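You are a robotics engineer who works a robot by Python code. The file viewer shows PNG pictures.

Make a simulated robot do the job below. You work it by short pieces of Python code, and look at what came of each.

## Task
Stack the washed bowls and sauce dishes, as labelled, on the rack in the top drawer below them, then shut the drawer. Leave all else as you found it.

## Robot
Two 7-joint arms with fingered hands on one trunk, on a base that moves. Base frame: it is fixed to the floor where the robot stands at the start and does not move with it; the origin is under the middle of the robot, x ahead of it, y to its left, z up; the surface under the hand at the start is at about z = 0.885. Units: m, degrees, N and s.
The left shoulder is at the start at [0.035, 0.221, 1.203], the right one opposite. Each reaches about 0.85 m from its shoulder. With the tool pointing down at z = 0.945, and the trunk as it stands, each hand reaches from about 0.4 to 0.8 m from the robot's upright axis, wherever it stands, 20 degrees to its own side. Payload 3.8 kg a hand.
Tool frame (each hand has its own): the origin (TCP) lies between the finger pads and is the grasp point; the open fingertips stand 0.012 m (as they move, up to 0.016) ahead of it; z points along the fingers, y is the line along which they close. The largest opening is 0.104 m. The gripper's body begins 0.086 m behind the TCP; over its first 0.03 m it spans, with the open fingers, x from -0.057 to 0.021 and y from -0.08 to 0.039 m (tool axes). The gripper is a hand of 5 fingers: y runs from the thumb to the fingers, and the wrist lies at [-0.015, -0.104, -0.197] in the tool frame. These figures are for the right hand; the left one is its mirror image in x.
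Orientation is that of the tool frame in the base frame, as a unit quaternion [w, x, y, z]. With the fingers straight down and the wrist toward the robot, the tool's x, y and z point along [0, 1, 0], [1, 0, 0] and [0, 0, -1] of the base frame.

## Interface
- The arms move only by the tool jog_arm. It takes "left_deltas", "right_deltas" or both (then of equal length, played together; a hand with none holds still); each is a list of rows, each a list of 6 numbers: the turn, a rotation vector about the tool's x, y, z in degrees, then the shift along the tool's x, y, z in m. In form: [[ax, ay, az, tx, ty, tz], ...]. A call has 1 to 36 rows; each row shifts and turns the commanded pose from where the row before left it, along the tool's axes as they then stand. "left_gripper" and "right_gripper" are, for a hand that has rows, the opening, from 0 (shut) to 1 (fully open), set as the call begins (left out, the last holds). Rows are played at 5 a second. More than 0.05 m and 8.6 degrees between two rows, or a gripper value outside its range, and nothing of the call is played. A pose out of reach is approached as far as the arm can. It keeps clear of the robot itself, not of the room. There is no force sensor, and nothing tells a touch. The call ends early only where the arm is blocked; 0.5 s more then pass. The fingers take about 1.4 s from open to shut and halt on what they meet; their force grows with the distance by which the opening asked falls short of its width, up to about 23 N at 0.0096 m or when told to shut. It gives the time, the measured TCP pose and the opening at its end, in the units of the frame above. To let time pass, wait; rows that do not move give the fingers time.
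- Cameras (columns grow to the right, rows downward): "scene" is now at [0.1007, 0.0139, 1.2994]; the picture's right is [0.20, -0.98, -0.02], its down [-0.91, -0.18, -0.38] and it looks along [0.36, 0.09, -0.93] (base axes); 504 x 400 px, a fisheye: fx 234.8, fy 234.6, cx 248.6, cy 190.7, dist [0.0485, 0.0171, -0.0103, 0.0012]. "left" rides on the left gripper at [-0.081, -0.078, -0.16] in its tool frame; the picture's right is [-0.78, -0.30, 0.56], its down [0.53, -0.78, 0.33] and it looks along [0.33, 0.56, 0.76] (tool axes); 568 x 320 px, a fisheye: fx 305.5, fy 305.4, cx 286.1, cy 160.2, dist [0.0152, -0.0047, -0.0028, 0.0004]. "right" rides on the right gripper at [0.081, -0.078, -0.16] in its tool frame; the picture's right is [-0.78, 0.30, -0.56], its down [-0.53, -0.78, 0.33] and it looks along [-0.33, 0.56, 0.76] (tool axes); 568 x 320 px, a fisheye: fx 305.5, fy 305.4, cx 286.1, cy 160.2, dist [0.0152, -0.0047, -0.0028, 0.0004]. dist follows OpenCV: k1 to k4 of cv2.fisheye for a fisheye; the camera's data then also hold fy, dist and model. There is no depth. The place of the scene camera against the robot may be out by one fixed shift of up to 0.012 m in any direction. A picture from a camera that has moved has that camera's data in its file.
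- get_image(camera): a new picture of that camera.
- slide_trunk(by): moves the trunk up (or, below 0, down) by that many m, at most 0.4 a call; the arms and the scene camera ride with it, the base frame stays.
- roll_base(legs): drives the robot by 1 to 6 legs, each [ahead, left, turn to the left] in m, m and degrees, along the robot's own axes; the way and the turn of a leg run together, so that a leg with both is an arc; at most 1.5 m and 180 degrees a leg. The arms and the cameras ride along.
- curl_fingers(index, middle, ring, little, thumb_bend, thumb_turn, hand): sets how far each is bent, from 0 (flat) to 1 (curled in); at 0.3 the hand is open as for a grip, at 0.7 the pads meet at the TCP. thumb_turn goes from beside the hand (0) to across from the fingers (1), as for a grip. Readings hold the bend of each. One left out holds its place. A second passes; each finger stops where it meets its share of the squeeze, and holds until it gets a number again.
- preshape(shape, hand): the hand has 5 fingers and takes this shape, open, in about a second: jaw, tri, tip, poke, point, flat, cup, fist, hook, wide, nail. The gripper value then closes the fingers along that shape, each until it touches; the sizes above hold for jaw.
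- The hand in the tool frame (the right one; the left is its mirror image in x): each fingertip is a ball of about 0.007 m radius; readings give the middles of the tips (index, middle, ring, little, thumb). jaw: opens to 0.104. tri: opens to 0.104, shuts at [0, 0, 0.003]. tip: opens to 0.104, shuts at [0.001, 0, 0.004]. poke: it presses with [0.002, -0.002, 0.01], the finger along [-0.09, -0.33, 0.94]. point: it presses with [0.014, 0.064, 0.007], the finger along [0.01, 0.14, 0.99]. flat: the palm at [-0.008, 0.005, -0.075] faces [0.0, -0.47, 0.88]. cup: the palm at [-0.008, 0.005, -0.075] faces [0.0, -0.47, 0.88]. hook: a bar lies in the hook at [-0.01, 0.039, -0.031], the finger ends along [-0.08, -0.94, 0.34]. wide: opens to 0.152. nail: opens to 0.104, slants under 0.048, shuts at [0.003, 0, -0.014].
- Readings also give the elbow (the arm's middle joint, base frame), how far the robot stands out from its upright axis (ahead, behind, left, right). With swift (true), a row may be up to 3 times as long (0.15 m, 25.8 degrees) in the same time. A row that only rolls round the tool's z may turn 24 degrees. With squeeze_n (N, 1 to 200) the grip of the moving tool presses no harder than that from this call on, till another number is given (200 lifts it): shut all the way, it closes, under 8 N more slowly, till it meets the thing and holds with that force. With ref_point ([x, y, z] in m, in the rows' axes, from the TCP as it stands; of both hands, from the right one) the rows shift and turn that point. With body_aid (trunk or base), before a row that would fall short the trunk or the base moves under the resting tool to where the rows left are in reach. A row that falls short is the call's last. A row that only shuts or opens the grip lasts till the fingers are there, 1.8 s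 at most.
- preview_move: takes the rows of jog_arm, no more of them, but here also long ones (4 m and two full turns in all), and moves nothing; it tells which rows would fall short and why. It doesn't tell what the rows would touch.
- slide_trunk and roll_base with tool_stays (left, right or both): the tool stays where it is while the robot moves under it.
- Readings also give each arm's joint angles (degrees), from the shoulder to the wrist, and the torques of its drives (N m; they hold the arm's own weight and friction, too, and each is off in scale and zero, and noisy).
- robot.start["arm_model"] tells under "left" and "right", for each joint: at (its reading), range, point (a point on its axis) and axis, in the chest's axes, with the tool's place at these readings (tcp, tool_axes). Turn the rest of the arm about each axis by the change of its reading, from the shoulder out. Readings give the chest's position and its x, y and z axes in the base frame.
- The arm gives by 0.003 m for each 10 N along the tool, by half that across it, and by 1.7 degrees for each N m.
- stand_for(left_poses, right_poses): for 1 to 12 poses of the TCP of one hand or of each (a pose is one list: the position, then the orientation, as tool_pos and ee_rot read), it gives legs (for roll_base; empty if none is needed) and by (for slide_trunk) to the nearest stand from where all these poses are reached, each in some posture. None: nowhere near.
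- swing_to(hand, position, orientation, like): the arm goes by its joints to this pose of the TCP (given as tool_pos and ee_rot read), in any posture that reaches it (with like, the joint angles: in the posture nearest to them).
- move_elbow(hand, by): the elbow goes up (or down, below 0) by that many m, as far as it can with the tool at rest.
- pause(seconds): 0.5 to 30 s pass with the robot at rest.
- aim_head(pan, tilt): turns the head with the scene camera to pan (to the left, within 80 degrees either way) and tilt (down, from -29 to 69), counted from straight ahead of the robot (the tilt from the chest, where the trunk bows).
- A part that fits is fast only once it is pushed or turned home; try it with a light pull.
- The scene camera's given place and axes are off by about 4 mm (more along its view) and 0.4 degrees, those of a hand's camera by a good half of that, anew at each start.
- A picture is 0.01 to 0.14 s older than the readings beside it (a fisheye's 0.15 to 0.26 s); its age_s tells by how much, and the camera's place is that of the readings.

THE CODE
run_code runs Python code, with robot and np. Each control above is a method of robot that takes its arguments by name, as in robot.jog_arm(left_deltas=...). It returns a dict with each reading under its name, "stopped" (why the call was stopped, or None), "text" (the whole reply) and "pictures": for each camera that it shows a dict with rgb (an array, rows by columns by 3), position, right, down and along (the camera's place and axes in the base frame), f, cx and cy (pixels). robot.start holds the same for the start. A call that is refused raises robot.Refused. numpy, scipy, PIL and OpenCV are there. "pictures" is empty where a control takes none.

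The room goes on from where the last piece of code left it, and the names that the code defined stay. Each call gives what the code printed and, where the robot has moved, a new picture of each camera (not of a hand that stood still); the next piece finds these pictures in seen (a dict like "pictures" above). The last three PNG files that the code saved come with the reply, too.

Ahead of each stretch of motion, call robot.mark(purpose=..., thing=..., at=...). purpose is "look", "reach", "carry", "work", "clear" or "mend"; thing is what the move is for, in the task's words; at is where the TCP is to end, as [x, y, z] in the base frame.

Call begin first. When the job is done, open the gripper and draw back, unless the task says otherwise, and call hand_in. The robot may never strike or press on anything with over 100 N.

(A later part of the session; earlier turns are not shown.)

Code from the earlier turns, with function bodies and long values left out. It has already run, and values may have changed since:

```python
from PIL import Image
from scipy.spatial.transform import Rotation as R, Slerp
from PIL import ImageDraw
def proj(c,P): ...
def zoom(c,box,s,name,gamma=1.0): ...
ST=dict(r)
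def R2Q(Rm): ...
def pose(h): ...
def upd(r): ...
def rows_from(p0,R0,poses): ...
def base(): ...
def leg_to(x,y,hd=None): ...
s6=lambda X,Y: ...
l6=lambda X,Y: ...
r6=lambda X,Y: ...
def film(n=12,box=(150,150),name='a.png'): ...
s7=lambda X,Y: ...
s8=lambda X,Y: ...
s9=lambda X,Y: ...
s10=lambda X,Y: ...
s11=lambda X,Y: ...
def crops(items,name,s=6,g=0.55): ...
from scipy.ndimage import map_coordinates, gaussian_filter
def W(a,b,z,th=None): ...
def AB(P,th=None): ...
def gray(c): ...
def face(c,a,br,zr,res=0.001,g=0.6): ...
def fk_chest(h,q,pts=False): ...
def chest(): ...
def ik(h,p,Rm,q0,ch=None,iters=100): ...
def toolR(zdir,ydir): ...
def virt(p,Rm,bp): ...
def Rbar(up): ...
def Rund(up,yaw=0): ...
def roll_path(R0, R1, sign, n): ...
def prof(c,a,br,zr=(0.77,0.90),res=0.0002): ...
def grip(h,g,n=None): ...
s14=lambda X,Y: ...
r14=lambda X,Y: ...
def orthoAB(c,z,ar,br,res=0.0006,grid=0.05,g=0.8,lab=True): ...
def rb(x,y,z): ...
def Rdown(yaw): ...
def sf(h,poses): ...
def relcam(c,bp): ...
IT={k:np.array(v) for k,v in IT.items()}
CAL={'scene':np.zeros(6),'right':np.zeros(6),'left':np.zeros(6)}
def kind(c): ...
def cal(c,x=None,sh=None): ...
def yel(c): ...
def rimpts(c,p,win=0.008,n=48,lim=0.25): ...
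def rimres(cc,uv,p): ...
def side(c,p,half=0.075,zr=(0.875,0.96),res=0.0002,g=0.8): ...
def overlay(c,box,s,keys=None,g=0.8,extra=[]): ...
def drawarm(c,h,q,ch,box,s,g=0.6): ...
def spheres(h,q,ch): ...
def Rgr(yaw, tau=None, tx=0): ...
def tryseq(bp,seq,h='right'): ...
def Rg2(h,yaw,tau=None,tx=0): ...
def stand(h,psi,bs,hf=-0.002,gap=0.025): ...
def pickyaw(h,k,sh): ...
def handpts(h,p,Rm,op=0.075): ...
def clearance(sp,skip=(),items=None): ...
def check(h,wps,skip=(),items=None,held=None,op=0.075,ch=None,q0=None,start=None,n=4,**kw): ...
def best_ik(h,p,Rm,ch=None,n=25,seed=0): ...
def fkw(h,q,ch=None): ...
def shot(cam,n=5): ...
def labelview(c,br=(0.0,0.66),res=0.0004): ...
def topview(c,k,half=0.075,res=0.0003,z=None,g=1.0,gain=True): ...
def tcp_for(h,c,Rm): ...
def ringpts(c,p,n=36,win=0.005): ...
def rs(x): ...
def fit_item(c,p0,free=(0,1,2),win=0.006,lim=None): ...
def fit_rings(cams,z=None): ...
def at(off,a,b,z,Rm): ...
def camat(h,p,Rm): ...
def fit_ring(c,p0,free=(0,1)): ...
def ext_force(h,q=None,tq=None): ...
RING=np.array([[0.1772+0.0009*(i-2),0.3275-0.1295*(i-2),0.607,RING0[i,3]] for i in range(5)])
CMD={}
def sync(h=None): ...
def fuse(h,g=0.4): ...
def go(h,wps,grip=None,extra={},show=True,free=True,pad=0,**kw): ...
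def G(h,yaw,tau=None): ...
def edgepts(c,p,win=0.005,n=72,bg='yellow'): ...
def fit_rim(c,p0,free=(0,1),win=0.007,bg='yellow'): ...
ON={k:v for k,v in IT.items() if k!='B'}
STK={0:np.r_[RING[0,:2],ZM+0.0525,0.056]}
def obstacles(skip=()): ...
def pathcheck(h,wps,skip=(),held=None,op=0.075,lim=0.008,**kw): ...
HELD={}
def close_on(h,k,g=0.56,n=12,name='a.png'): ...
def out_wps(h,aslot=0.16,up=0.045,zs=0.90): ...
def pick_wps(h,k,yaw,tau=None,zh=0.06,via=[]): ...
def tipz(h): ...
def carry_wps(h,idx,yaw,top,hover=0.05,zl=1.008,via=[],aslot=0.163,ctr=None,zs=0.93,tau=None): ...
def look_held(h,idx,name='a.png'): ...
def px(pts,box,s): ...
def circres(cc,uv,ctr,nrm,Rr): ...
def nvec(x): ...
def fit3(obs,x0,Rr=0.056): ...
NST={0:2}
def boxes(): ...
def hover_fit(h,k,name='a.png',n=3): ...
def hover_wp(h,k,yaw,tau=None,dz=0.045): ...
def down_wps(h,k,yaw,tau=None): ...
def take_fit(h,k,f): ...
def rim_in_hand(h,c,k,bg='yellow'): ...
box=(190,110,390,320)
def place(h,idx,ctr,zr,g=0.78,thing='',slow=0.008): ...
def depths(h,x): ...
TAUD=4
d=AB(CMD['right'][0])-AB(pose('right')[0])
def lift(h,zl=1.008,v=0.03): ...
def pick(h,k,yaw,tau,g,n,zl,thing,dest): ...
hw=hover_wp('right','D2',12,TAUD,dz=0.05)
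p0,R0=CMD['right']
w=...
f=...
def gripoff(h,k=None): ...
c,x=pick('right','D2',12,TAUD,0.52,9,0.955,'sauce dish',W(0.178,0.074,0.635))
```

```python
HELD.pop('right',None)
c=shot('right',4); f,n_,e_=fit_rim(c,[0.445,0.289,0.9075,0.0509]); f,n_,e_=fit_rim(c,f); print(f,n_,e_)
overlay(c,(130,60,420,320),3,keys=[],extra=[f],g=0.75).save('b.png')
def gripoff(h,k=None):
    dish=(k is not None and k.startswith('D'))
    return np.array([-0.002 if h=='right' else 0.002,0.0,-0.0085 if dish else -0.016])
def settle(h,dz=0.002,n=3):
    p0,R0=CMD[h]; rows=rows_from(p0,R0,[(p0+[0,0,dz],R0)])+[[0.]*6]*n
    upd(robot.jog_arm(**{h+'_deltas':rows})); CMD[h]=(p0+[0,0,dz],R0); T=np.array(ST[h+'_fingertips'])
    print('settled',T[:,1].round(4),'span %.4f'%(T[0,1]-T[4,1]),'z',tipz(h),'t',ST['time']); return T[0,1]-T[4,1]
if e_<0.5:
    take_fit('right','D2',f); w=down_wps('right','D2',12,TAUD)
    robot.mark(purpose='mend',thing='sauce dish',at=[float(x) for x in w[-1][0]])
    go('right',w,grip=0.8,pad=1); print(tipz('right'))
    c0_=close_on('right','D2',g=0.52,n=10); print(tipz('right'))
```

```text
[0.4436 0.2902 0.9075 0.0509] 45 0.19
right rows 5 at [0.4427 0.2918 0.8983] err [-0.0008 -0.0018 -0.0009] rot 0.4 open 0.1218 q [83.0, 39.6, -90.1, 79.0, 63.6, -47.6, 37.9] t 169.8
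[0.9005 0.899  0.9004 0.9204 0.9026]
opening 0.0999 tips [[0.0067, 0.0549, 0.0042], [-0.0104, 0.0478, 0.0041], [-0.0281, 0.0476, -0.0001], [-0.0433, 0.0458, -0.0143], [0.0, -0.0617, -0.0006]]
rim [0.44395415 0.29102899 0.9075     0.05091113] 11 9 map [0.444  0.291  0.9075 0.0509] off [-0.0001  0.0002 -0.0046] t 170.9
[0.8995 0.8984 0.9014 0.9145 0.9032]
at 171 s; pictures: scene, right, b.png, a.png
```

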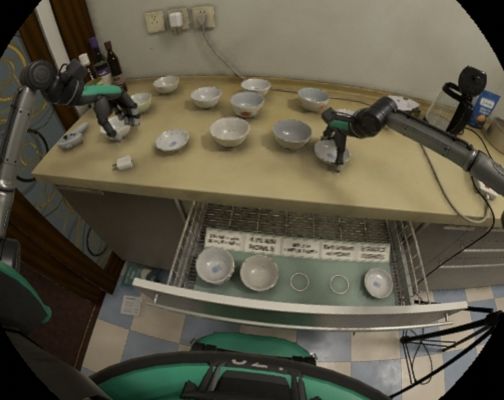

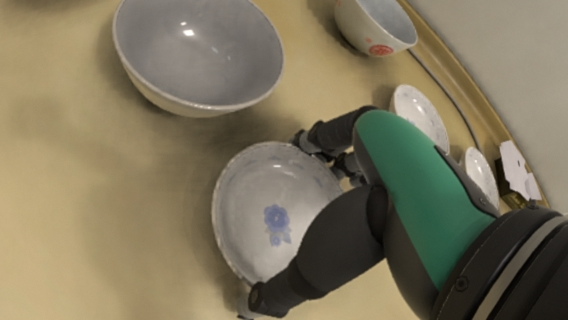

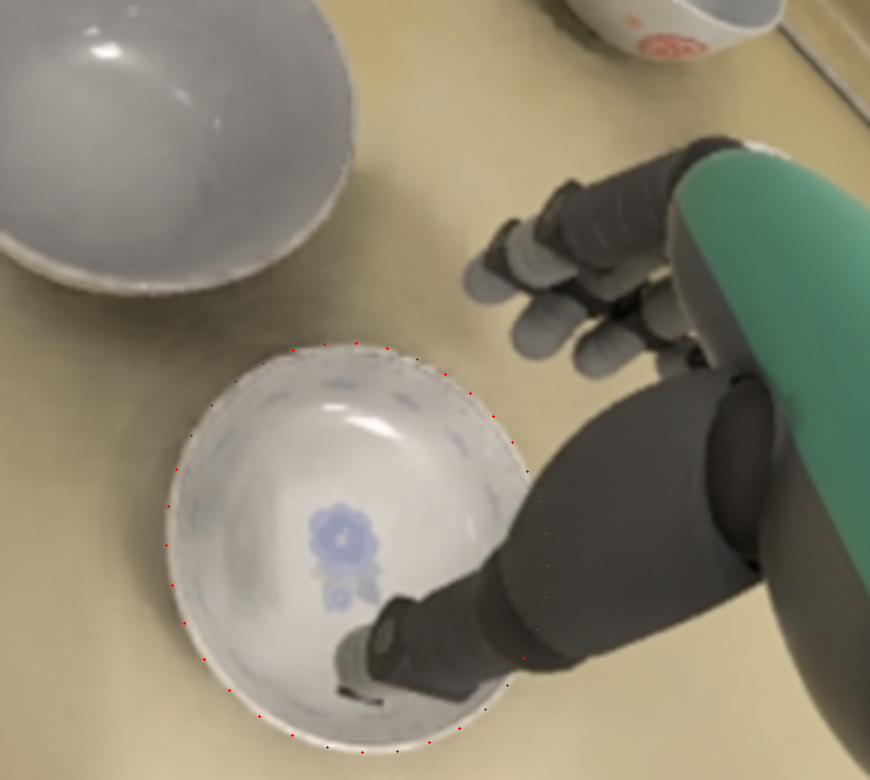

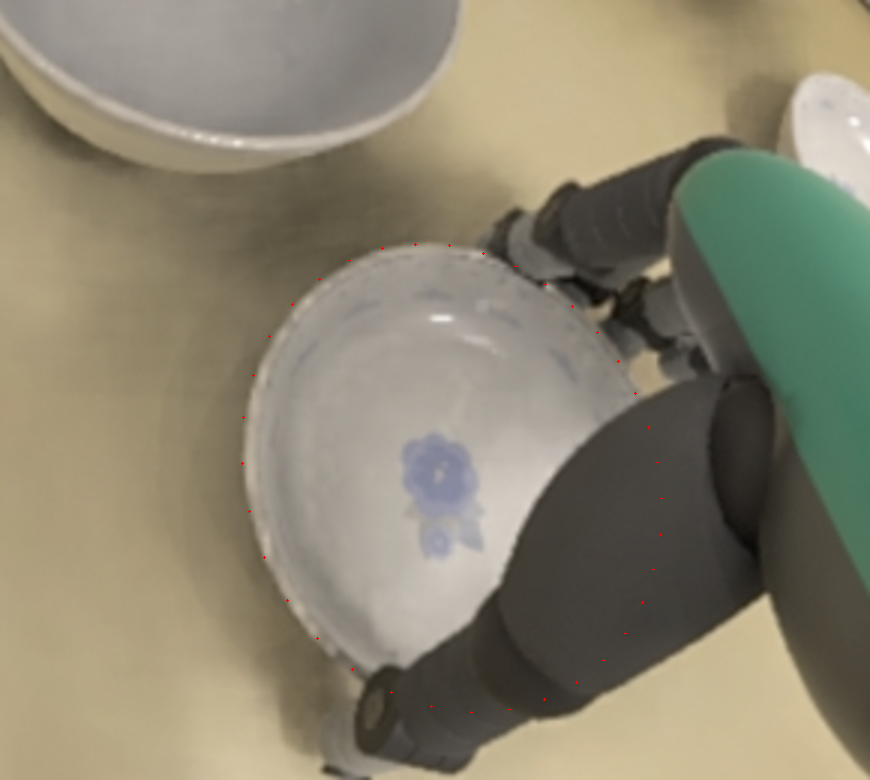

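```python
c=shot('right',8); cc=cal(c); tp,tR=pose('right'); T=np.array(ST['right_fingertips'])
bx=(225,250,325,320); I=zoom(c,bx,10,'t.jpg',0.55); D=ImageDraw.Draw(I)
def tproj(P): return (proj(cc,tp+tR.apply(P))-bx[:2]+0.5)*10
for y in np.arange(-0.08,-0.039,0.01):
    uv=tproj(np.c_[np.zeros(30),np.full(30,y),np.linspace(-0.06,0.02,30)]); D.line([tuple(x) for x in uv],fill=(255,255,0)); D.text(tuple(uv[3]),'y%.2f'%y,fill=(255,255,0))
for z in np.arange(-0.05,0.021,0.01):
    uv=tproj(np.c_[np.zeros(30),np.linspace(-0.08,-0.04,30),np.full(30,z)]); D.line([tuple(x) for x in uv],fill=(0,255,255)); D.text(tuple(uv[-1]),'z%.2f'%z,fill=(0,255,255))
u,v=tproj(T[4]); r_=0.007/np.linalg.norm(tp+tR.apply(T[4])-cc['position'])*305*10; D.ellipse([u-r_,v-r_,u+r_,v+r_],outline=(255,0,0)); I.save('a.png')
bx=(275,100,375,190); I=zoom(c,bx,10,'t.jpg',0.55); D=ImageDraw.Draw(I)
for y in np.arange(0.04,0.081,0.01):
    uv=tproj(np.c_[np.full(30,0.0065),np.full(30,y),np.linspace(-0.06,0.02,30)]); D.line([tuple(x) for x in uv],fill=(255,255,0)); D.text(tuple(uv[3]),'y%.2f'%y,fill=(255,255,0))
for z in np.arange(-0.05,0.021,0.01):
    uv=tproj(np.c_[np.full(30,0.0065),np.linspace(0.04,0.08,30),np.full(30,z)]); D.line([tuple(x) for x in uv],fill=(0,255,255)); D.text(tuple(uv[-1]),'z%.2f'%z,fill=(0,255,255))
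for t in T[:4]:
    u,v=tproj(t); r_=0.007/np.linalg.norm(tp+tR.apply(t)-cc['position'])*305*10; D.ellipse([u-r_,v-r_,u+r_,v+r_],outline=(255,0,0))
I.save('b.png')
s=shot('scene',8); zoom(s,(305,105,375,180),12,'c.png',0.6)
print(ST['right_joint torques'],ST['right_bend'],AB(tp).round(4),AB(CMD['right'][0]).round(4))
```

```text
[14.71, 1.23, 6.33, 0.43, -0.07, -0.05, -0.05] [0.32, 0.38, 0.4, 0.41, 0.35, 0.98] [0.4437 0.2914 0.9029] [0.4431 0.2928 0.8988]
at 171 s; pictures: a.png, b.png, c.png
```

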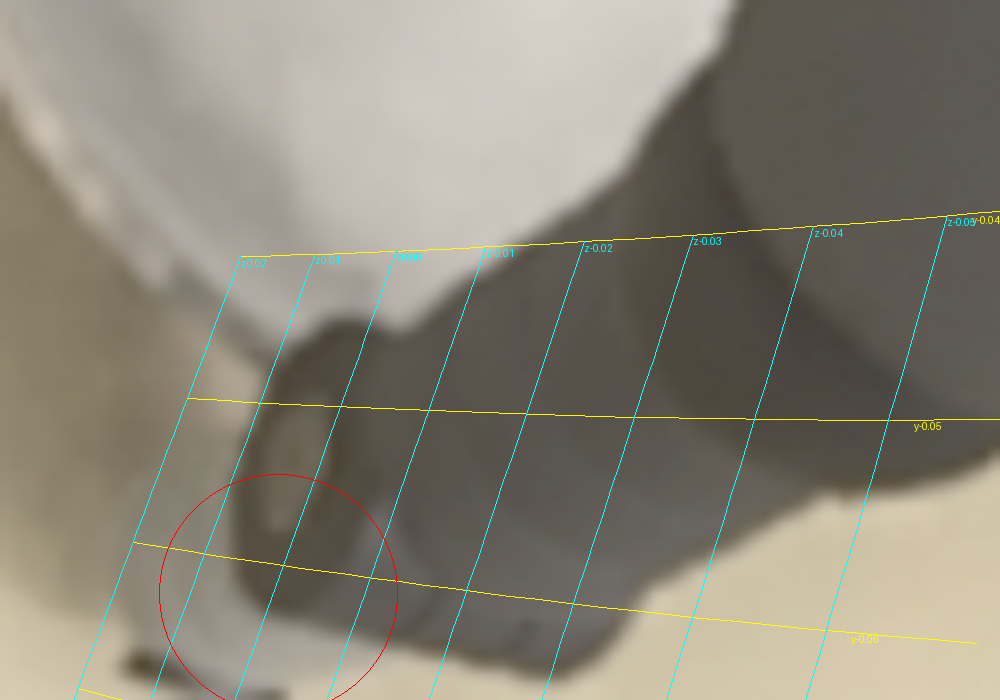

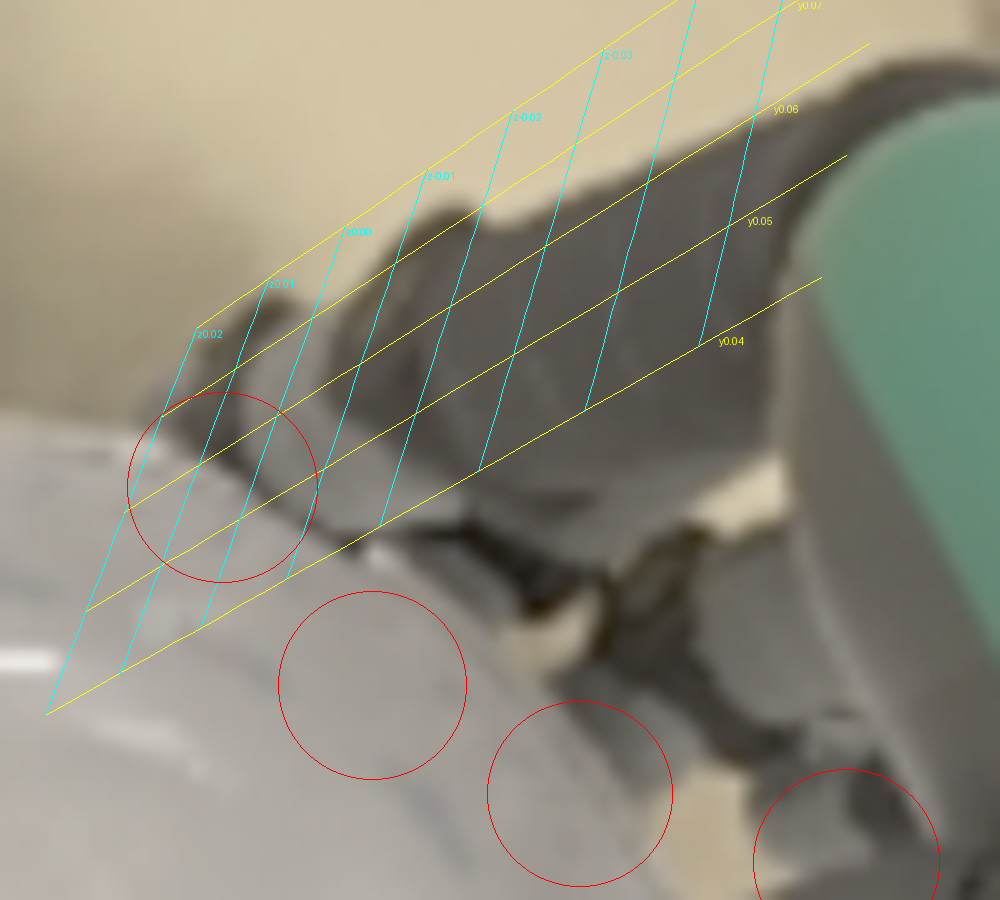

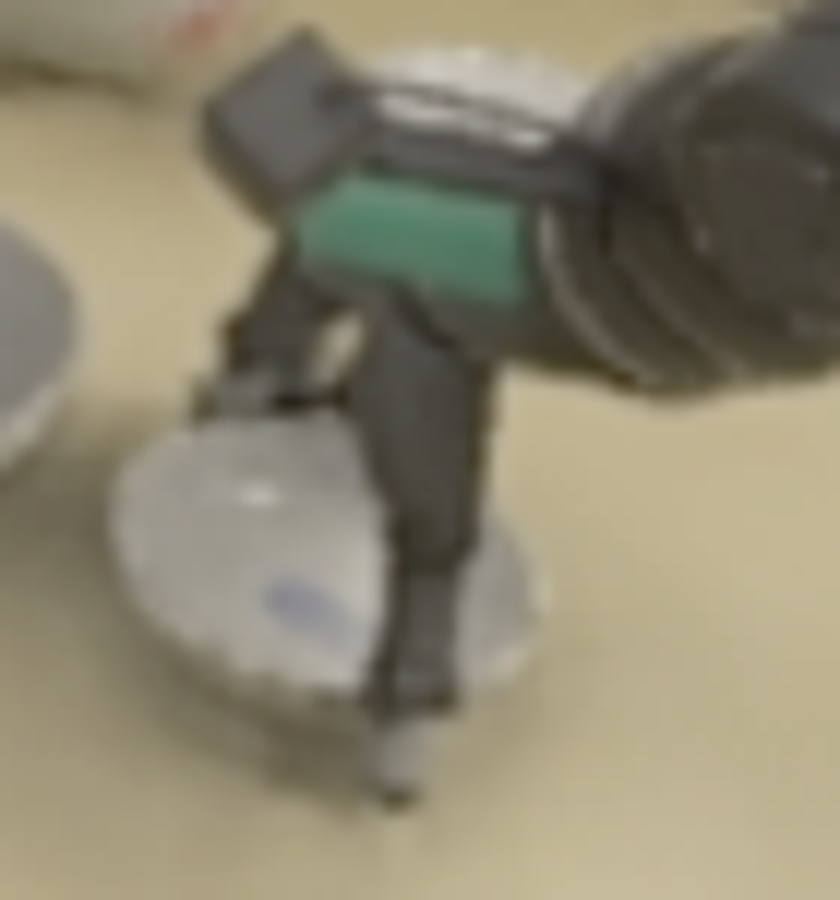

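```python
c0_=c
robot.mark(purpose='carry',thing='sauce dish',at=[float(x) for x in W(0.178,0.074,0.635)])
p0,R0=CMD['right']
go('right',[(p0+[0,0,0.008],R0,0.0025),(p0+[0,0,0.025],R0,0.008)],vstart=0.003,vend=0.01,free=False); print(ST['right_fingertips'])
c1_=shot('right',6); x=rim_in_hand('right',c1_,'D2')
if x is not None: depths('right',x)
Image.fromarray(np.hstack([np.array(zoom(x_,box,3,'t.jpg',0.75)) for x_ in (c0_,c1_)])).save('a.png')
```

```text
right rows 6 at [0.4433 0.292  0.9236] err [ 0.0002 -0.0008 -0.0002] rot 0.3 open 0.0886 q [84.8, 40.3, -88.7, 80.4, 65.0, -50.4, 37.2] t 172.5
[[0.0058, 0.0545, 0.0031], [-0.0104, 0.0478, 0.0041], [-0.0284, 0.046, -0.0001], [-0.0433, 0.0458, -0.0143], [-0.0006, -0.0585, 0.0019]]
few 11
at 173 s; pictures: scene, right, a.png
```

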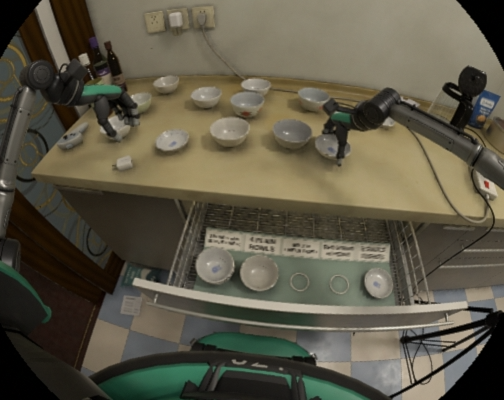

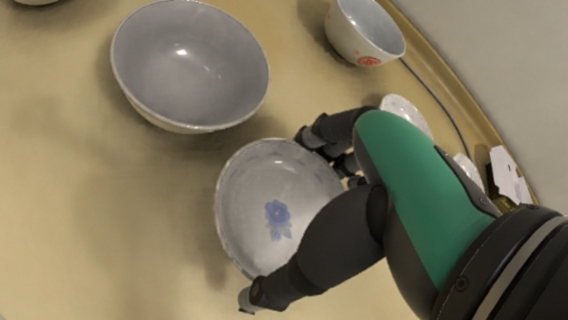

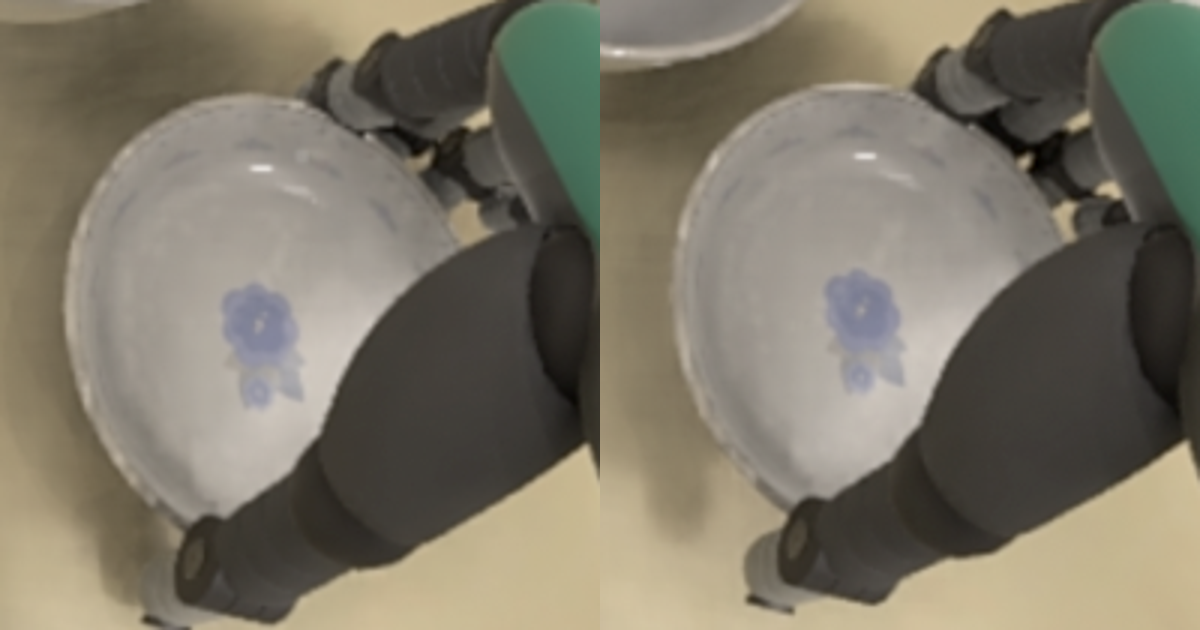

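```python
def flower(c,bx=(235,185,320,255)):
    im=c['rgb'][bx[1]:bx[3],bx[0]:bx[2]].astype(float); B_=gaussian_filter(im[...,2]-im[...,0],1.0); m=np.maximum(0,B_-(np.median(B_)+0.5*(B_.max()-np.median(B_))))
    v,u=np.mgrid[bx[1]:bx[3],bx[0]:bx[2]]; return np.array([(m*u).sum(),(m*v).sum()])/m.sum()
ON.pop('D2',None); HELD['right']=('D2',np.array([-0.0005,0.002,-0.009])); o=HELD['right'][1]
f0=flower(c1_); p0,R0=CMD['right']; R1=G('right',55,TAUD)
w=[(p0+W(-0.01,-0.012,0.02),G('right',15,TAUD)),(at(o,0.335,0.14,0.955,R1),R1)]
Rp=G('right',82,TAUD)
if pathcheck('right',w,held=(o,0.051,0.024),op=0.06,lim=0.003):
    go('right',w,vend=0.03); c2_=shot('right',3); f1=flower(c2_); print(f0,f1,ST['right_fingertips']); x=rim_in_hand('right',c2_,'D2')
    if x is not None: depths('right',x)
    if np.linalg.norm(f1-f0)<1.5:
        w=carry_wps('right',4,82,STK[4][2],hover=0.04,zl=0.953,aslot=0.168,tau=TAUD,zs=0.91,ctr=STK[4][:2])
        if pathcheck('right',w,skip=('stack4',),held=(o,0.051,0.024),op=0.06):
            go('right',w,vstart=0.04); c,pr=look_held('right',4); print(flower(c),ST['right_fingertips'],fit_ring(c,RING[3]))
```

```text
every row is in reach ([('GREY', (0.022, 38, 0)), ('counter', (0.037, 48, 0)), ('cab', (0.082, 48, 0)), ('D3', (0.097, 25, 0))], np.float64(0.0001), array([ 79.,  67., -79.,  86., 112., -59., -44.]))
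right rows 7 at [0.3349 0.1377 0.9432] err [ 0.002  -0.0013 -0.0029] rot 0.2 open 0.0861 q [77.1, 67.0, -77.0, 85.6, 111.3, -60.1, -44.3] t 174.4
[277.28273086 215.25873328] [277.11666369 215.5245109 ] [[0.0073, 0.053, 0.0031], [-0.011, 0.0477, 0.0036], [-0.0284, 0.046, -0.0001], [-0.0433, 0.0458, -0.0143], [-0.0006, -0.059, 0.0005]]
rim [ 0.334   0.1387  0.9514  0.0322 -0.0866] n 15 res 0.14 off [ 0.0019  0.0003 -0.0081]
off [ 0.0019  0.0003 -0.0081] depth [ 0.0141  0.0142  0.0103 -0.0041  0.0052] radial [0.0523 0.0485 0.0544 0.0643 0.0597]
every row is in reach ([('panel', (0.021, 0, 12)), ('railR', (0.033, 30, 12)), ('counter', (0.034, 4, 12)), ('frontrail', (0.052, 42, 10))], np.float64(0.0), array([  49.,   62.,  -88.,   65.,  135.,  -53., -110.]))
right rows 13 at [0.178  0.0724 0.6634] err [-0.0001 -0.0008  0.0023] rot 0.4 open 0.0861 q [50.3, 62.7, -89.6, 66.4, 135.4, -52.0, -108.8] t 177.6
held at [0.1795 0.0743 0.6723 0.0509]
[274.8125414  213.70645062] [[0.0074, 0.054, 0.0025], [-0.011, 0.0477, 0.0036], [-0.0284, 0.046, -0.0001], [-0.0433, 0.0458, -0.0143], [-0.0013, -0.058, 0.0008]] (array([0.1761, 0.2023, 0.607 , 0.03  ]), 44, 0.31)
at 178 s; pictures: scene, right, a.png
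```

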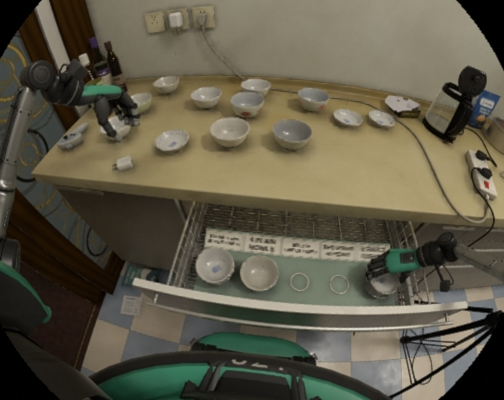

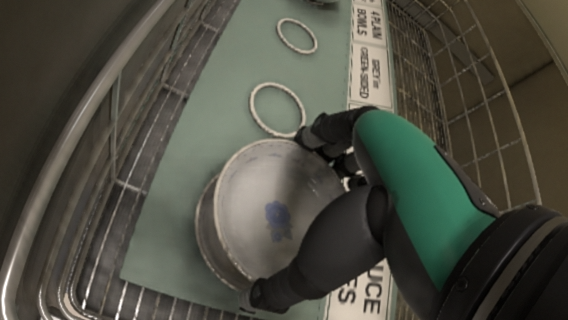

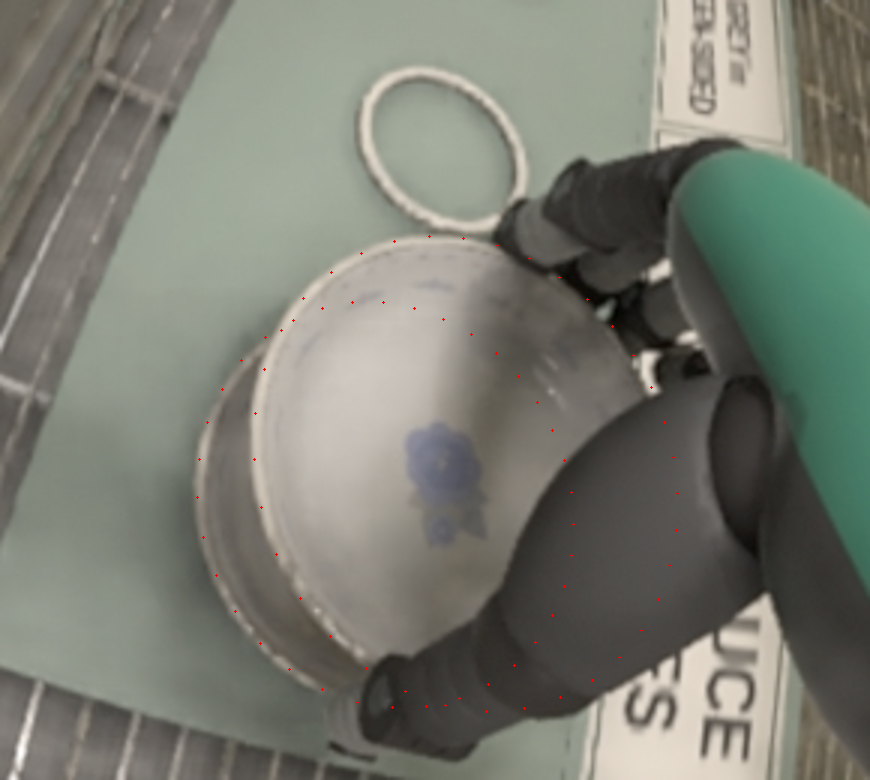

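```python
def nest_pose(h,idx,ctr,tilt,gap,R0=None):
    k,o=HELD[h]; R0=CMD[h][1] if R0 is None else R0; R1=R0*R.from_rotvec([np.radians(-tilt),0,0])
    T=np.array(ST[h+'_fingertips'])[:3]; low=R1.apply(T)[:,2].min(); oz=R1.apply(o)[2]
    zr=STK[idx][2]+gap-low+oz
    return at(o,ctr[0],ctr[1],zr,R1),R1,zr
def nest(h,idx,thing,tilt=6,gap=0.0075,g=0.76,step=0.007,ctr=None,corr=True):
    k,o=HELD[h]; d=(AB(CMD[h][0])-AB(pose(h)[0])) if corr else np.zeros(3); ctr=(STK[idx][:2] if ctr is None else np.array(ctr))
    p,R1,zr=nest_pose(h,idx,ctr+d[:2],tilt,gap); print('rim z %.4f, above nest %.4f'%(zr,zr-STK[idx][2]-step))
    w=[(p+[0,0,0.010],R1,0.015),(p,R1,0.006)]
    if not pathcheck(h,w,skip=('stack%d'%idx,),op=0.066,lim=0.003): return False
    robot.mark(purpose='carry',thing=thing,at=[float(x) for x in p]); t0=np.array(ST[h+'_joint torques'])
    ok=go(h,w,vend=0.005,free=False); print('dtorque',(np.array(ST[h+'_joint torques'])-t0).round(1),'tips z',tipz(h))
    if ok:
        robot.mark(purpose='clear',thing=thing,at=[float(x) for x in p+[0,0,0.045]])
        grip(h,g); HELD.pop(h); STK[idx]=np.r_[ctr,STK[idx][2]+step,IT[k][3]]; NST[idx]+=1
        c=shot(h,4); overlay(c,(130,60,420,320) if h=='right' else (150,60,440,320),3,keys=[],extra=[STK[idx]],g=0.7).save('a.png')
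    return ok
nest('right',4,'sauce dish')
```

```text
rim z 0.6460, above nest 0.0090
every row is in reach ([('railR', (0.014, 3, 4)), ('panel', (0.018, 0, 4)), ('counter', (0.032, 4, 4)), ('frontrail', (0.055, 0, 4))], np.float64(0.0001), array([  45.,   55.,  -86.,   51.,  144.,  -59., -121.]))
right rows 5 at [0.1787 0.075  0.6375] err [0.0004 0.0004 0.0006] rot 0.3 open 0.086 q [44.8, 55.7, -85.0, 52.6, 143.4, -58.8, -119.9] t 178.9
dtorque [-1.2  0.6 -0.7 -0.6  0.  -0.2 -0.1] tips z [0.64   0.6369 0.6402 0.6532 0.6303]
right opening 0.1157 tips [[0.0065, 0.0649, -0.0013], [-0.0112, 0.0645, 0.0008], [-0.028, 0.0667, -0.0031], [-0.0417, 0.0585, -0.0198], [0.0003, -0.0649, -0.0016]] t 180.5
at 181 s; pictures: scene, right, a.png
```

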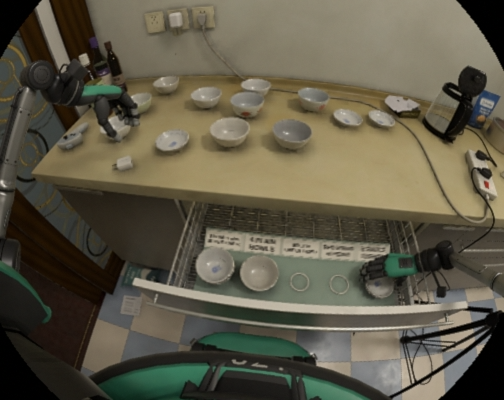

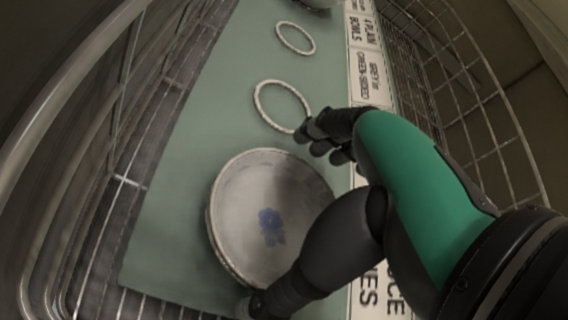

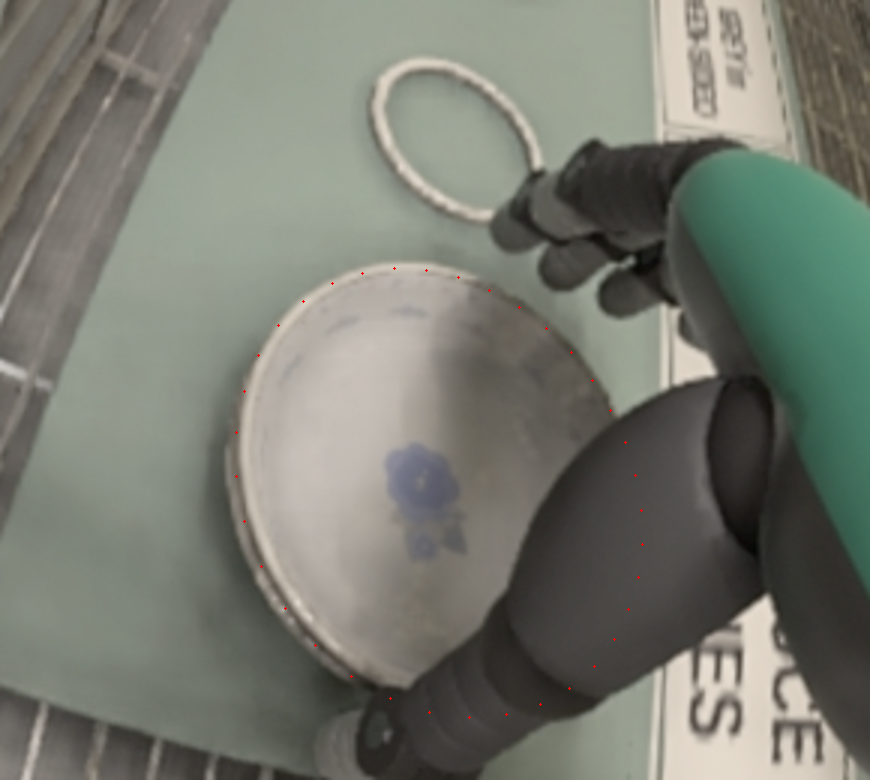

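```python
STK[4][2]=0.639
for q in ([0,12,0,90,0,0,0],[-20,15,0,110,0,0,0],[-25,15,-10,120,30,0,0],[-25,15,-20,120,60,0,0],[-30,20,-20,125,60,-30,0],[-25,15,15,120,60,-30,0],[-35,15,0,130,80,-30,0]):
    p,Rm=fkw('right',q); t_,R_,P_,A_=fk_chest('right',q,True); cp,cR=chest(); Pw=cp+P_@cR.T
    print(q,'tcp',AB(p).round(3),'elbow',AB(Pw[3]).round(3),'wrist',AB(Pw[5]).round(3),'z',Rm.apply([0,0,1]).round(2),'y',Rm.apply([0,1,0]).round(2))
print(AB(pose('left')[0]).round(3),AB(CMD['left'][0]).round(3),ST['left_joint angles'])
sh=AB(chest()[0]+chest()[1]@np.array([0.035,0.221,0]))
for k in ('E','H','D5','GREY'):
    y0=pickyaw('left',k,sh); print(k,round(y0))
    for yaw in (y0-25,y0-10,y0+5):
        tau=TAUD if k[0]=='D' else None
        w=[hover_wp('left',k,yaw,tau)]+down_wps('left',k,yaw,tau)
        print('  ',round(yaw),end=' '); pathcheck('left',w,skip=(k,),op=0.075)
```

```text
[0, 12, 0, 90, 0, 0, 0] tcp [0.386 0.161 0.803] elbow [-0.155  0.16   0.916] wrist [0.169 0.154 0.859] z [ 0.75 -0.1  -0.66] y [0.66 0.19 0.73]
[-20, 15, 0, 110, 0, 0, 0] tcp [0.285 0.192 0.816] elbow [-0.252  0.146  0.935] wrist [0.071 0.167 0.875] z [ 0.75 -0.05 -0.66] y [0.64 0.27 0.71]
[-25, 15, -10, 120, 30, 0, 0] tcp [0.242 0.323 0.865] elbow [-0.276  0.151  0.943] wrist [0.039 0.236 0.901] z [ 0.67  0.46 -0.59] y [ 0.69 -0.09  0.71]
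[-25, 15, -20, 120, 60, 0, 0] tcp [0.203 0.416 0.877] elbow [-0.278  0.155  0.943] wrist [0.019 0.29  0.896] z [ 0.47  0.81 -0.36] y [ 0.86 -0.32  0.39]
[-30, 20, -20, 125, 60, -30, 0] tcp [0.084 0.467 0.825] elbow [-0.296  0.131  0.96 ] wrist [-0.007  0.279  0.905] z [-0.07  0.84 -0.54] y [0.97 0.18 0.15]
[-25, 15, 15, 120, 60, -30, 0] tcp [0.238 0.185 0.846] elbow [-0.275  0.138  0.946] wrist [0.052 0.099 0.936] z [ 0.45  0.57 -0.69] y [ 0.89 -0.29  0.35]
[-35, 15, 0, 130, 80, -30, 0] tcp [0.153 0.357 0.894] elbow [-0.318  0.146  0.968] wrist [0.006 0.194 0.934] z [ 0.2   0.92 -0.34] y [ 0.98 -0.17  0.13]
[0.3   0.779 1.044] [0.301 0.779 1.043] [27.2, 50.8, 5.5, 108.6, 66.0, -88.9, 9.9]
E 21
   -4 every row is in reach ([('PEONY', (0.022, 14, 11)), ('counter', (0.023, 17, 11)), ('cab', (0.068, 17, 11)), ('D5', (0.082, 21, 4))], np.float64(0.0001), array([ 53.,  19., -31.,  73.,  35., -69.,  22.]))
   11 every row is in reach ([('counter', (0.023, 17, 11)), ('PEONY', (0.027, 14, 11)), ('cab', (0.068, 17, 11)), ('D5', (0.079, 21, 4))], np.float64(0.0001), array([ 52.,  18., -33.,  76.,  23., -73.,  41.]))
   26 every row is in reach ([('counter', (0.023, 17, 11)), ('PEONY', (0.038, 13, 11)), ('cab', (0.068, 17, 11)), ('D5', (0.074, 21, 5))], np.float64(0.0002), array([ 52.,  16., -35.,  76.,  13., -79.,  58.]))
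H 54
   29 every row is in reach ([('counter', (0.023, 17, 11)), ('GREEN', (0.029, 13, 10)), ('cab', (0.068, 17, 11)), ('bottles', (0.081, 26, 9))], np.float64(0.0002), array([ 62.,  37., -13.,  39.,  37., -59.,  11.]))
   44 every row is in reach ([('counter', (0.023, 17, 12)), ('GREEN', (0.044, 13, 12)), ('cab', (0.068, 17, 12)), ('bottles', (0.088, 26, 12))], np.float64(0.0002), array([ 59.,  36., -15.,  45.,  24., -61.,  34.]))
   59 every row is in reach ([('counter', (0.023, 17, 15)), ('GREEN', (0.062, 13, 15)), ('cab', (0.068, 17, 15)), ('bottles', (0.096, 18, 15))], np.float64(0.0001), array([ 60.,  34., -17.,  46.,  13., -66.,  53.]))
D5 36
   11 every row is in reach ([('counter', (0.001, 17, 8)), ('cab', (0.046, 17, 8)), ('H', (0.099, 26, 8)), ('E', (0.105, 16, 8))], np.float64(0.0002), array([ 42.,  34., -23.,  82.,  29., -72.,  28.]))
   26 every row is in reach ([('counter', (0.001, 17, 9)), ('cab', (0.046, 17, 9)), ('H', (0.082, 26, 8)), ('E', (0.092, 31, 9))], np.float64(0.0002), array([ 43.,  32., -25.,  83.,  19., -78.,  45.]))
   41 every row is in reach ([('counter', (0.001, 17, 12)), ('cab', (0.046, 17, 12)), ('H', (0.072, 26, 12)), ('E', (0.077, 31, 12))], np.float64(0.0001), array([ 45.,  29., -28.,  81.,  11., -85.,  59.]))
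GREY 6
   -19 every row is in reach ([('counter', (0.023, 17, 16)), ('E', (0.04, 21, 8)), ('cab', (0.068, 17, 16)), ('PEONY', (0.068, 25, 10))], np.float64(0.0001), array([ 65.,  -2., -40.,  48.,  37., -61.,  15.]))
   -4 every row is in reach ([('counter', (0.023, 17, 16)), ('E', (0.038, 21, 9)), ('PEONY', (0.062, 26, 16)), ('cab', (0.068, 17, 16))], np.float64(0.0001), array([ 64.,  -2., -42.,  53.,  24., -64.,  36.]))
   11 every row is in reach ([('counter', (0.023, 17, 16)), ('E', (0.035, 21, 9)), ('PEONY', (0.056, 26, 16)), ('cab', (0.068, 17, 16))], np.float64(0.0001), array([ 64.,  -4., -44.,  53.,  14., -69.,  55.]))
at 181 s; pictures: scene
```

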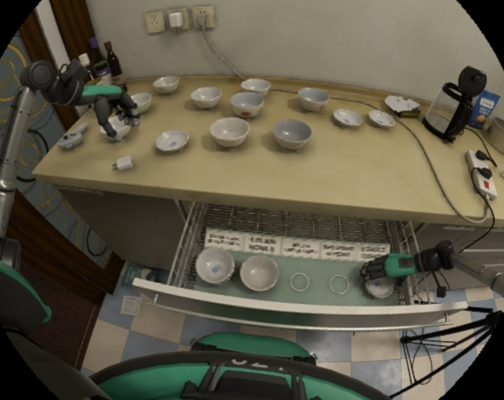

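```python
for q in ([-20,18,20,135,60,0,0],[-25,18,20,138,90,0,-20],[-20,18,15,135,90,10,-30],[-15,18,15,135,80,-20,-20]):
    p,Rm=fkw('right',q); t_,R_,P_,A_=fk_chest('right',q,True); cp,cR=chest(); Pw=cp+P_@cR.T
    sp=spheres('right',q,chest())+handpts('right',p,Rm,0.066); cl_=sorted([(round(v[0],3),k) for k,v in clearance(sp).items()])[:3]
    print(q,'tcp',AB(p).round(3),'elbow',AB(Pw[3]).round(3),'wrist',AB(Pw[5]).round(3),'z',Rm.apply([0,0,1]).round(2),'y',Rm.apply([0,1,0]).round(2),cl_)
o=np.array([0.002,0.002,-0.013])
def test_place(h,idx,zr,yaw,tau,start,bp=None,o=o):
    Rp=G(h,yaw,tau); a_,b_=RING[idx][:2]
    w=[start,(at(o,0.2,b_,1.0,Rp),Rp),(at(o,0.166,b_,0.89,Rp),Rp),(at(o,0.166,b_,0.80,Rp),Rp),(at(o,a_,b_,zr+0.05,Rp),Rp),(at(o,a_,b_,zr,Rp),Rp)]
    return w
for idx,zr,k,y0 in ((1,0.675,'E',0),(0,0.688,'H',35)):
    for yaw,tau in ((-58,12),(-65,10),(-72,8),(-80,4)):
        w=test_place('left',idx,zr,yaw,tau,hover_wp('left',k,y0,tau,dz=0.07)[:2]); print(idx,yaw,tau,end=' '); pathcheck('left',w,skip=('stack%d'%idx,k),op=0.068)
```

```text
[-20, 18, 20, 135, 60, 0, 0] tcp [0.272 0.133 1.117] elbow [-0.25   0.121  0.943] wrist [0.061 0.104 1.049] z [ 0.92  0.36 -0.14] y [ 0.3  -0.43  0.85] [(np.float64(0.16), 'panel'), (np.float64(0.168), 'counter'), (np.float64(0.171), 'handle')]
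[-25, 18, 20, 138, 90, 0, -20] tcp [0.254 0.15  1.11 ] elbow [-0.273  0.121  0.951] wrist [0.043 0.112 1.045] z [ 0.88  0.46 -0.12] y [ 0.38 -0.53  0.76] [(np.float64(0.15), 'panel'), (np.float64(0.171), 'counter'), (np.float64(0.179), 'handle')]
[-20, 18, 15, 135, 90, 10, -30] tcp [0.273 0.134 1.119] elbow [-0.25   0.124  0.942] wrist [0.065 0.126 1.039] z [ 0.95  0.3  -0.07] y [ 0.23 -0.54  0.81] [(np.float64(0.145), 'panel'), (np.float64(0.164), 'handle'), (np.float64(0.172), 'counter')]
[-15, 18, 15, 135, 80, -20, -20] tcp [0.274 0.229 1.092] elbow [-0.227  0.124  0.935] wrist [0.078 0.126 1.059] z [ 0.73  0.61 -0.31] y [ 0.52 -0.21  0.82] [(np.float64(0.147), 'counter'), (np.float64(0.154), 'panel'), (np.float64(0.163), 'handle')]
1 -58 12 every row is in reach ([('panel', (0.015, 0, 22)), ('stack0', (0.019, 30, 22)), ('counter', (0.023, 26, 17)), ('label', (0.047, 25, 22))], np.float64(0.0), array([ 16.,  26., -46.,  89.,  53., -49., -26.]))
1 -65 10 every row is in reach ([('stack0', (0.011, 29, 22)), ('panel', (0.015, 0, 23)), ('counter', (0.028, 26, 18)), ('label', (0.052, 25, 23))], np.float64(0.0), array([ 18.,  25., -47.,  87.,  56., -51., -34.]))
1 -72 8 every row is in reach ([('stack0', (0.004, 29, 24)), ('panel', (0.016, 0, 24)), ('counter', (0.034, 27, 20)), ('label', (0.057, 25, 24))], np.float64(0.0), array([ 20.,  25., -47.,  86.,  59., -53., -42.]))
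1 -80 4 every row is in reach ([('stack0', (-0.002, 29, 25)), ('panel', (0.014, 0, 25)), ('counter', (0.04, 4, 23)), ('handle', (0.058, 0, 25))], np.float64(0.0), array([ 21.,  25., -49.,  86.,  60., -54., -50.]))
0 -58 12 every row is in reach ([('stack1', (0.012, 13, 26)), ('panel', (0.02, 0, 26)), ('counter', (0.023, 26, 21)), ('railL', (0.031, 30, 26))], np.float64(0.0001), array([  4.,  32., -23.,  94.,  64., -58., -45.]))
0 -65 10 every row is in reach ([('stack1', (0.009, 13, 27)), ('panel', (0.02, 0, 27)), ('railL', (0.027, 30, 27)), ('counter', (0.028, 26, 22))], np.float64(0.0001), array([  6.,  33., -25.,  92.,  66., -61., -52.]))
0 -72 8 every row is in reach ([('stack1', (0.007, 13, 28)), ('panel', (0.02, 0, 28)), ('railL', (0.024, 30, 28)), ('counter', (0.034, 26, 24))], np.float64(0.0001), array([  8.,  33., -27.,  91.,  67., -63., -58.]))
0 -80 4 every row is in reach ([('stack1', (0.006, 13, 29)), ('panel', (0.016, 0, 29)), ('railL', (0.021, 29, 27)), ('counter', (0.042, 28, 26))], np.float64(0.0001), array([ 10.,  34., -29.,  91.,  68., -64., -66.]))
at 181 s; pictures: scene
```

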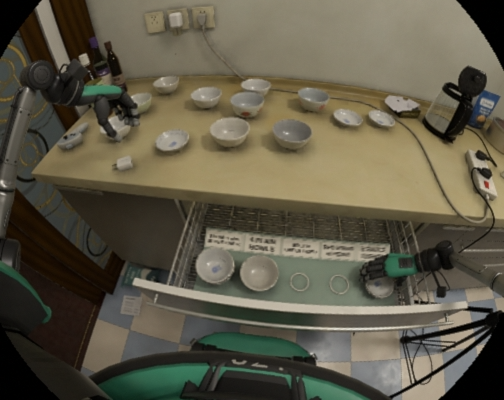

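```python
QR=[-32,17,20,130,60,0,0]
pr_,Rr_=fkw('right',QR); print(AB(pr_).round(3))
p0,R0=CMD['right']; R1=G('right',82,TAUD)
w=[(p0+[0,0,0.035],R0,0.025),(W(0.168,0.075,0.80),R1),(W(0.166,0.08,0.97),R1)]
if pathcheck('right',w,skip=('stack4',),op=0.066,lim=0.005):
    robot.mark(purpose='clear',thing='sauce dish',at=[float(x) for x in pr_])
    if go('right',w,vend=0.04):
        r=upd(robot.swing_to(hand='right',position=[float(x) for x in pr_],orientation=[float(x) for x in R2Q(Rr_)],like=QR)); sync('right')
        print(AB(pose('right')[0]).round(3),ST['right_joint angles'],AB(np.array(ST['right_elbow'])).round(3),ST['stands out'],ST['time'])
s=shot('scene',6); overlay(s,(320,255,410,310),10,keys=[],extra=[STK[4],RING[3]],g=0.75).save('b.png')
```

```text
[0.247 0.111 0.985]
every row is in reach ([('panel', (0.019, 0, 0)), ('railR', (0.026, 30, 0)), ('counter', (0.034, 4, 0)), ('handle', (0.059, 0, 0))], np.float64(0.0001), array([ 73.,  93., -75., 106., 126., -75., -75.]))
right rows 9 at [0.1656 0.0798 0.9716] err [-0.0004 -0.0002  0.0016] rot 0.3 open 0.1157 q [65.7, 93.3, -67.4, 106.2, 126.7, -75.0, -74.9] t 182.8
[0.246 0.11  0.983] [-40.0, 37.6, 16.3, 130.3, 95.6, 19.6, -23.6] [-0.299  0.037  1.022] [0.561, 0.378, 0.522, 0.479] 186.9
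at 187 s; pictures: scene, right, b.png
```

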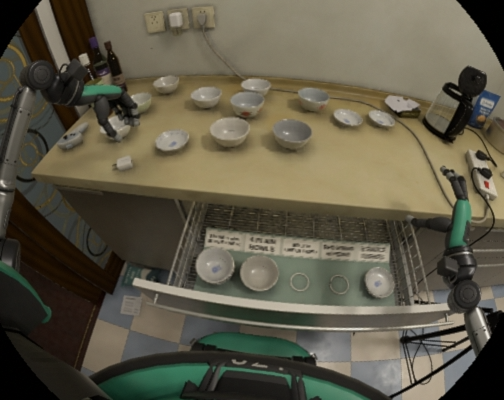

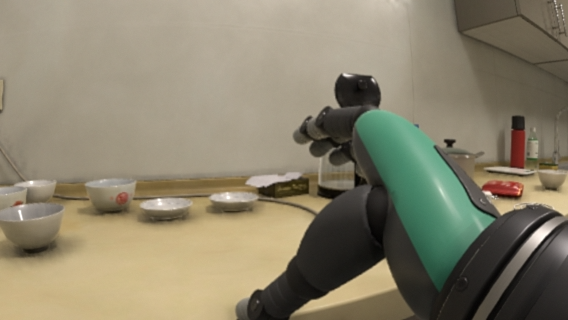

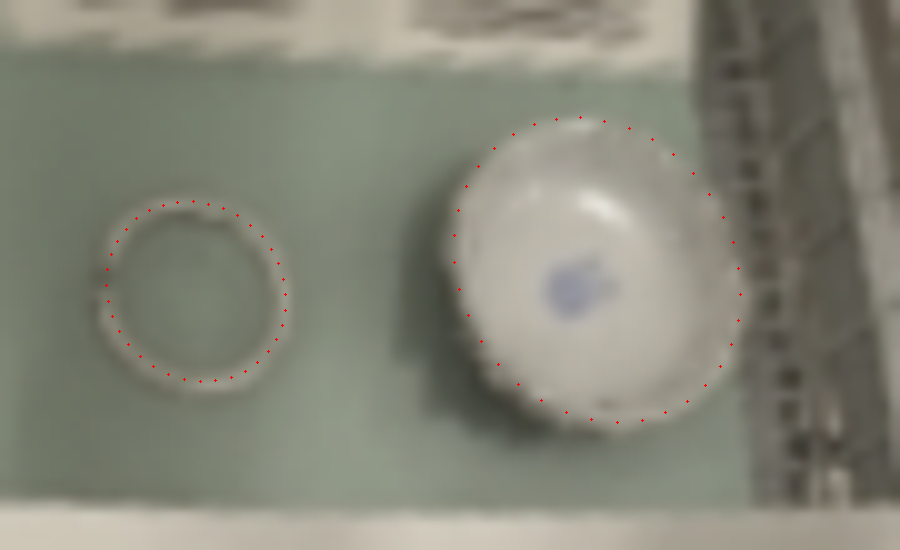

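```python
cl0=shot('left',6)
hw=hover_wp('left','E',-3,dz=0.05)
robot.mark(purpose='reach',thing='plain bowl',at=[float(x) for x in down_wps('left','E',-3)[-1][0]])
upd(robot.preshape(shape='wide',hand='left')); sync('left')
w=[(hw[0]+W(-0.02,0.03,0.03),hw[1]),hw]
if pathcheck('left',w,op=0.08):
    go('left',w,grip=0.86); cl1=shot('left',6)
    for k in ('E','PEONY','G','D5','F','H','GREEN','I'): print(k,IT[k].round(4),fit_rim(cl1,IT[k]))
    I=overlay(cl1,(0,0,568,320),2,keys=['E','PEONY','G','D5','F','H','GREEN','I'],g=0.8); D=ImageDraw.Draw(I); tp,tR=pose('left')
    for t in ST['left_fingertips']:
        u,v=(proj(cal(cl1),tp+tR.apply(t))+0.5)*2; D.ellipse([u-16,v-16,u+16,v+16],outline=(0,255,0))
    I.save('a.png'); overlay(cl0,(0,0,568,320),2,keys=['E','PEONY','G','D5','F','H','GREEN','I'],g=0.8).save('b.png'); print(CAL)
```

```text
every row is in reach ([('E', (0.028, 17, 8)), ('PEONY', (0.029, 17, 8)), ('counter', (0.073, 17, 8)), ('D5', (0.098, 21, 3))], np.float64(0.0), array([ 57.,  20., -31.,  76.,  36., -75.,  26.]))
left rows 9 at [0.4667 0.5747 0.9729] err [ 0.0005 -0.0008  0.0006] rot 0.1 open 0.1306 q [56.8, 19.7, -30.7, 75.8, 35.2, -75.9, 25.5] t 190.1
E [0.4665 0.5808 0.9375 0.0561] (array([0.466 , 0.5805, 0.9375, 0.0561]), 48, 0.1)
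PEONY [0.6292 0.5543 0.9435 0.0561] (array([0.6311, 0.5545, 0.9435, 0.0561]), 41, 0.09)
G [0.6731 0.7091 0.9375 0.055 ] (array([0.6777, 0.7095, 0.9375, 0.055 ]), 36, 0.14)
D5 [0.4342 0.7494 0.9075 0.0498] (array([0.43422853, 0.74941578, 0.9075    , 0.04981661]), 5, 9)
F [0.7692 0.5435 0.9375 0.0552] (array([0.7704, 0.5423, 0.9375, 0.0552]), 25, 0.1)
H [0.4722 0.9711 0.9375 0.0543] (array([0.47217059, 0.97105274, 0.9375    , 0.05432127]), 0, 9)
GREEN [0.633  0.9741 0.9375 0.0548] (array([0.6378, 0.9736, 0.9375, 0.0548]), 14, 0.12)
I [0.7922 0.9236 0.9375 0.0549] (array([0.7962, 0.9239, 0.9375, 0.0549]), 32, 0.28)
{'scene': array([-2.06468243e-03, -1.20337851e-03, -3.18094760e-03,  3.93840601e-03,
        5.97871698e-03,  9.66072492e-05]), 'right': array([ 0.00248156, -0.00033977, -0.00138618, -0.00033935, -0.00025724,
       -0.00093348]), 'left': array([0., 0., 0., 0., 0., 0.])}
at 190 s; pictures: scene, left, a.png, b.png
```

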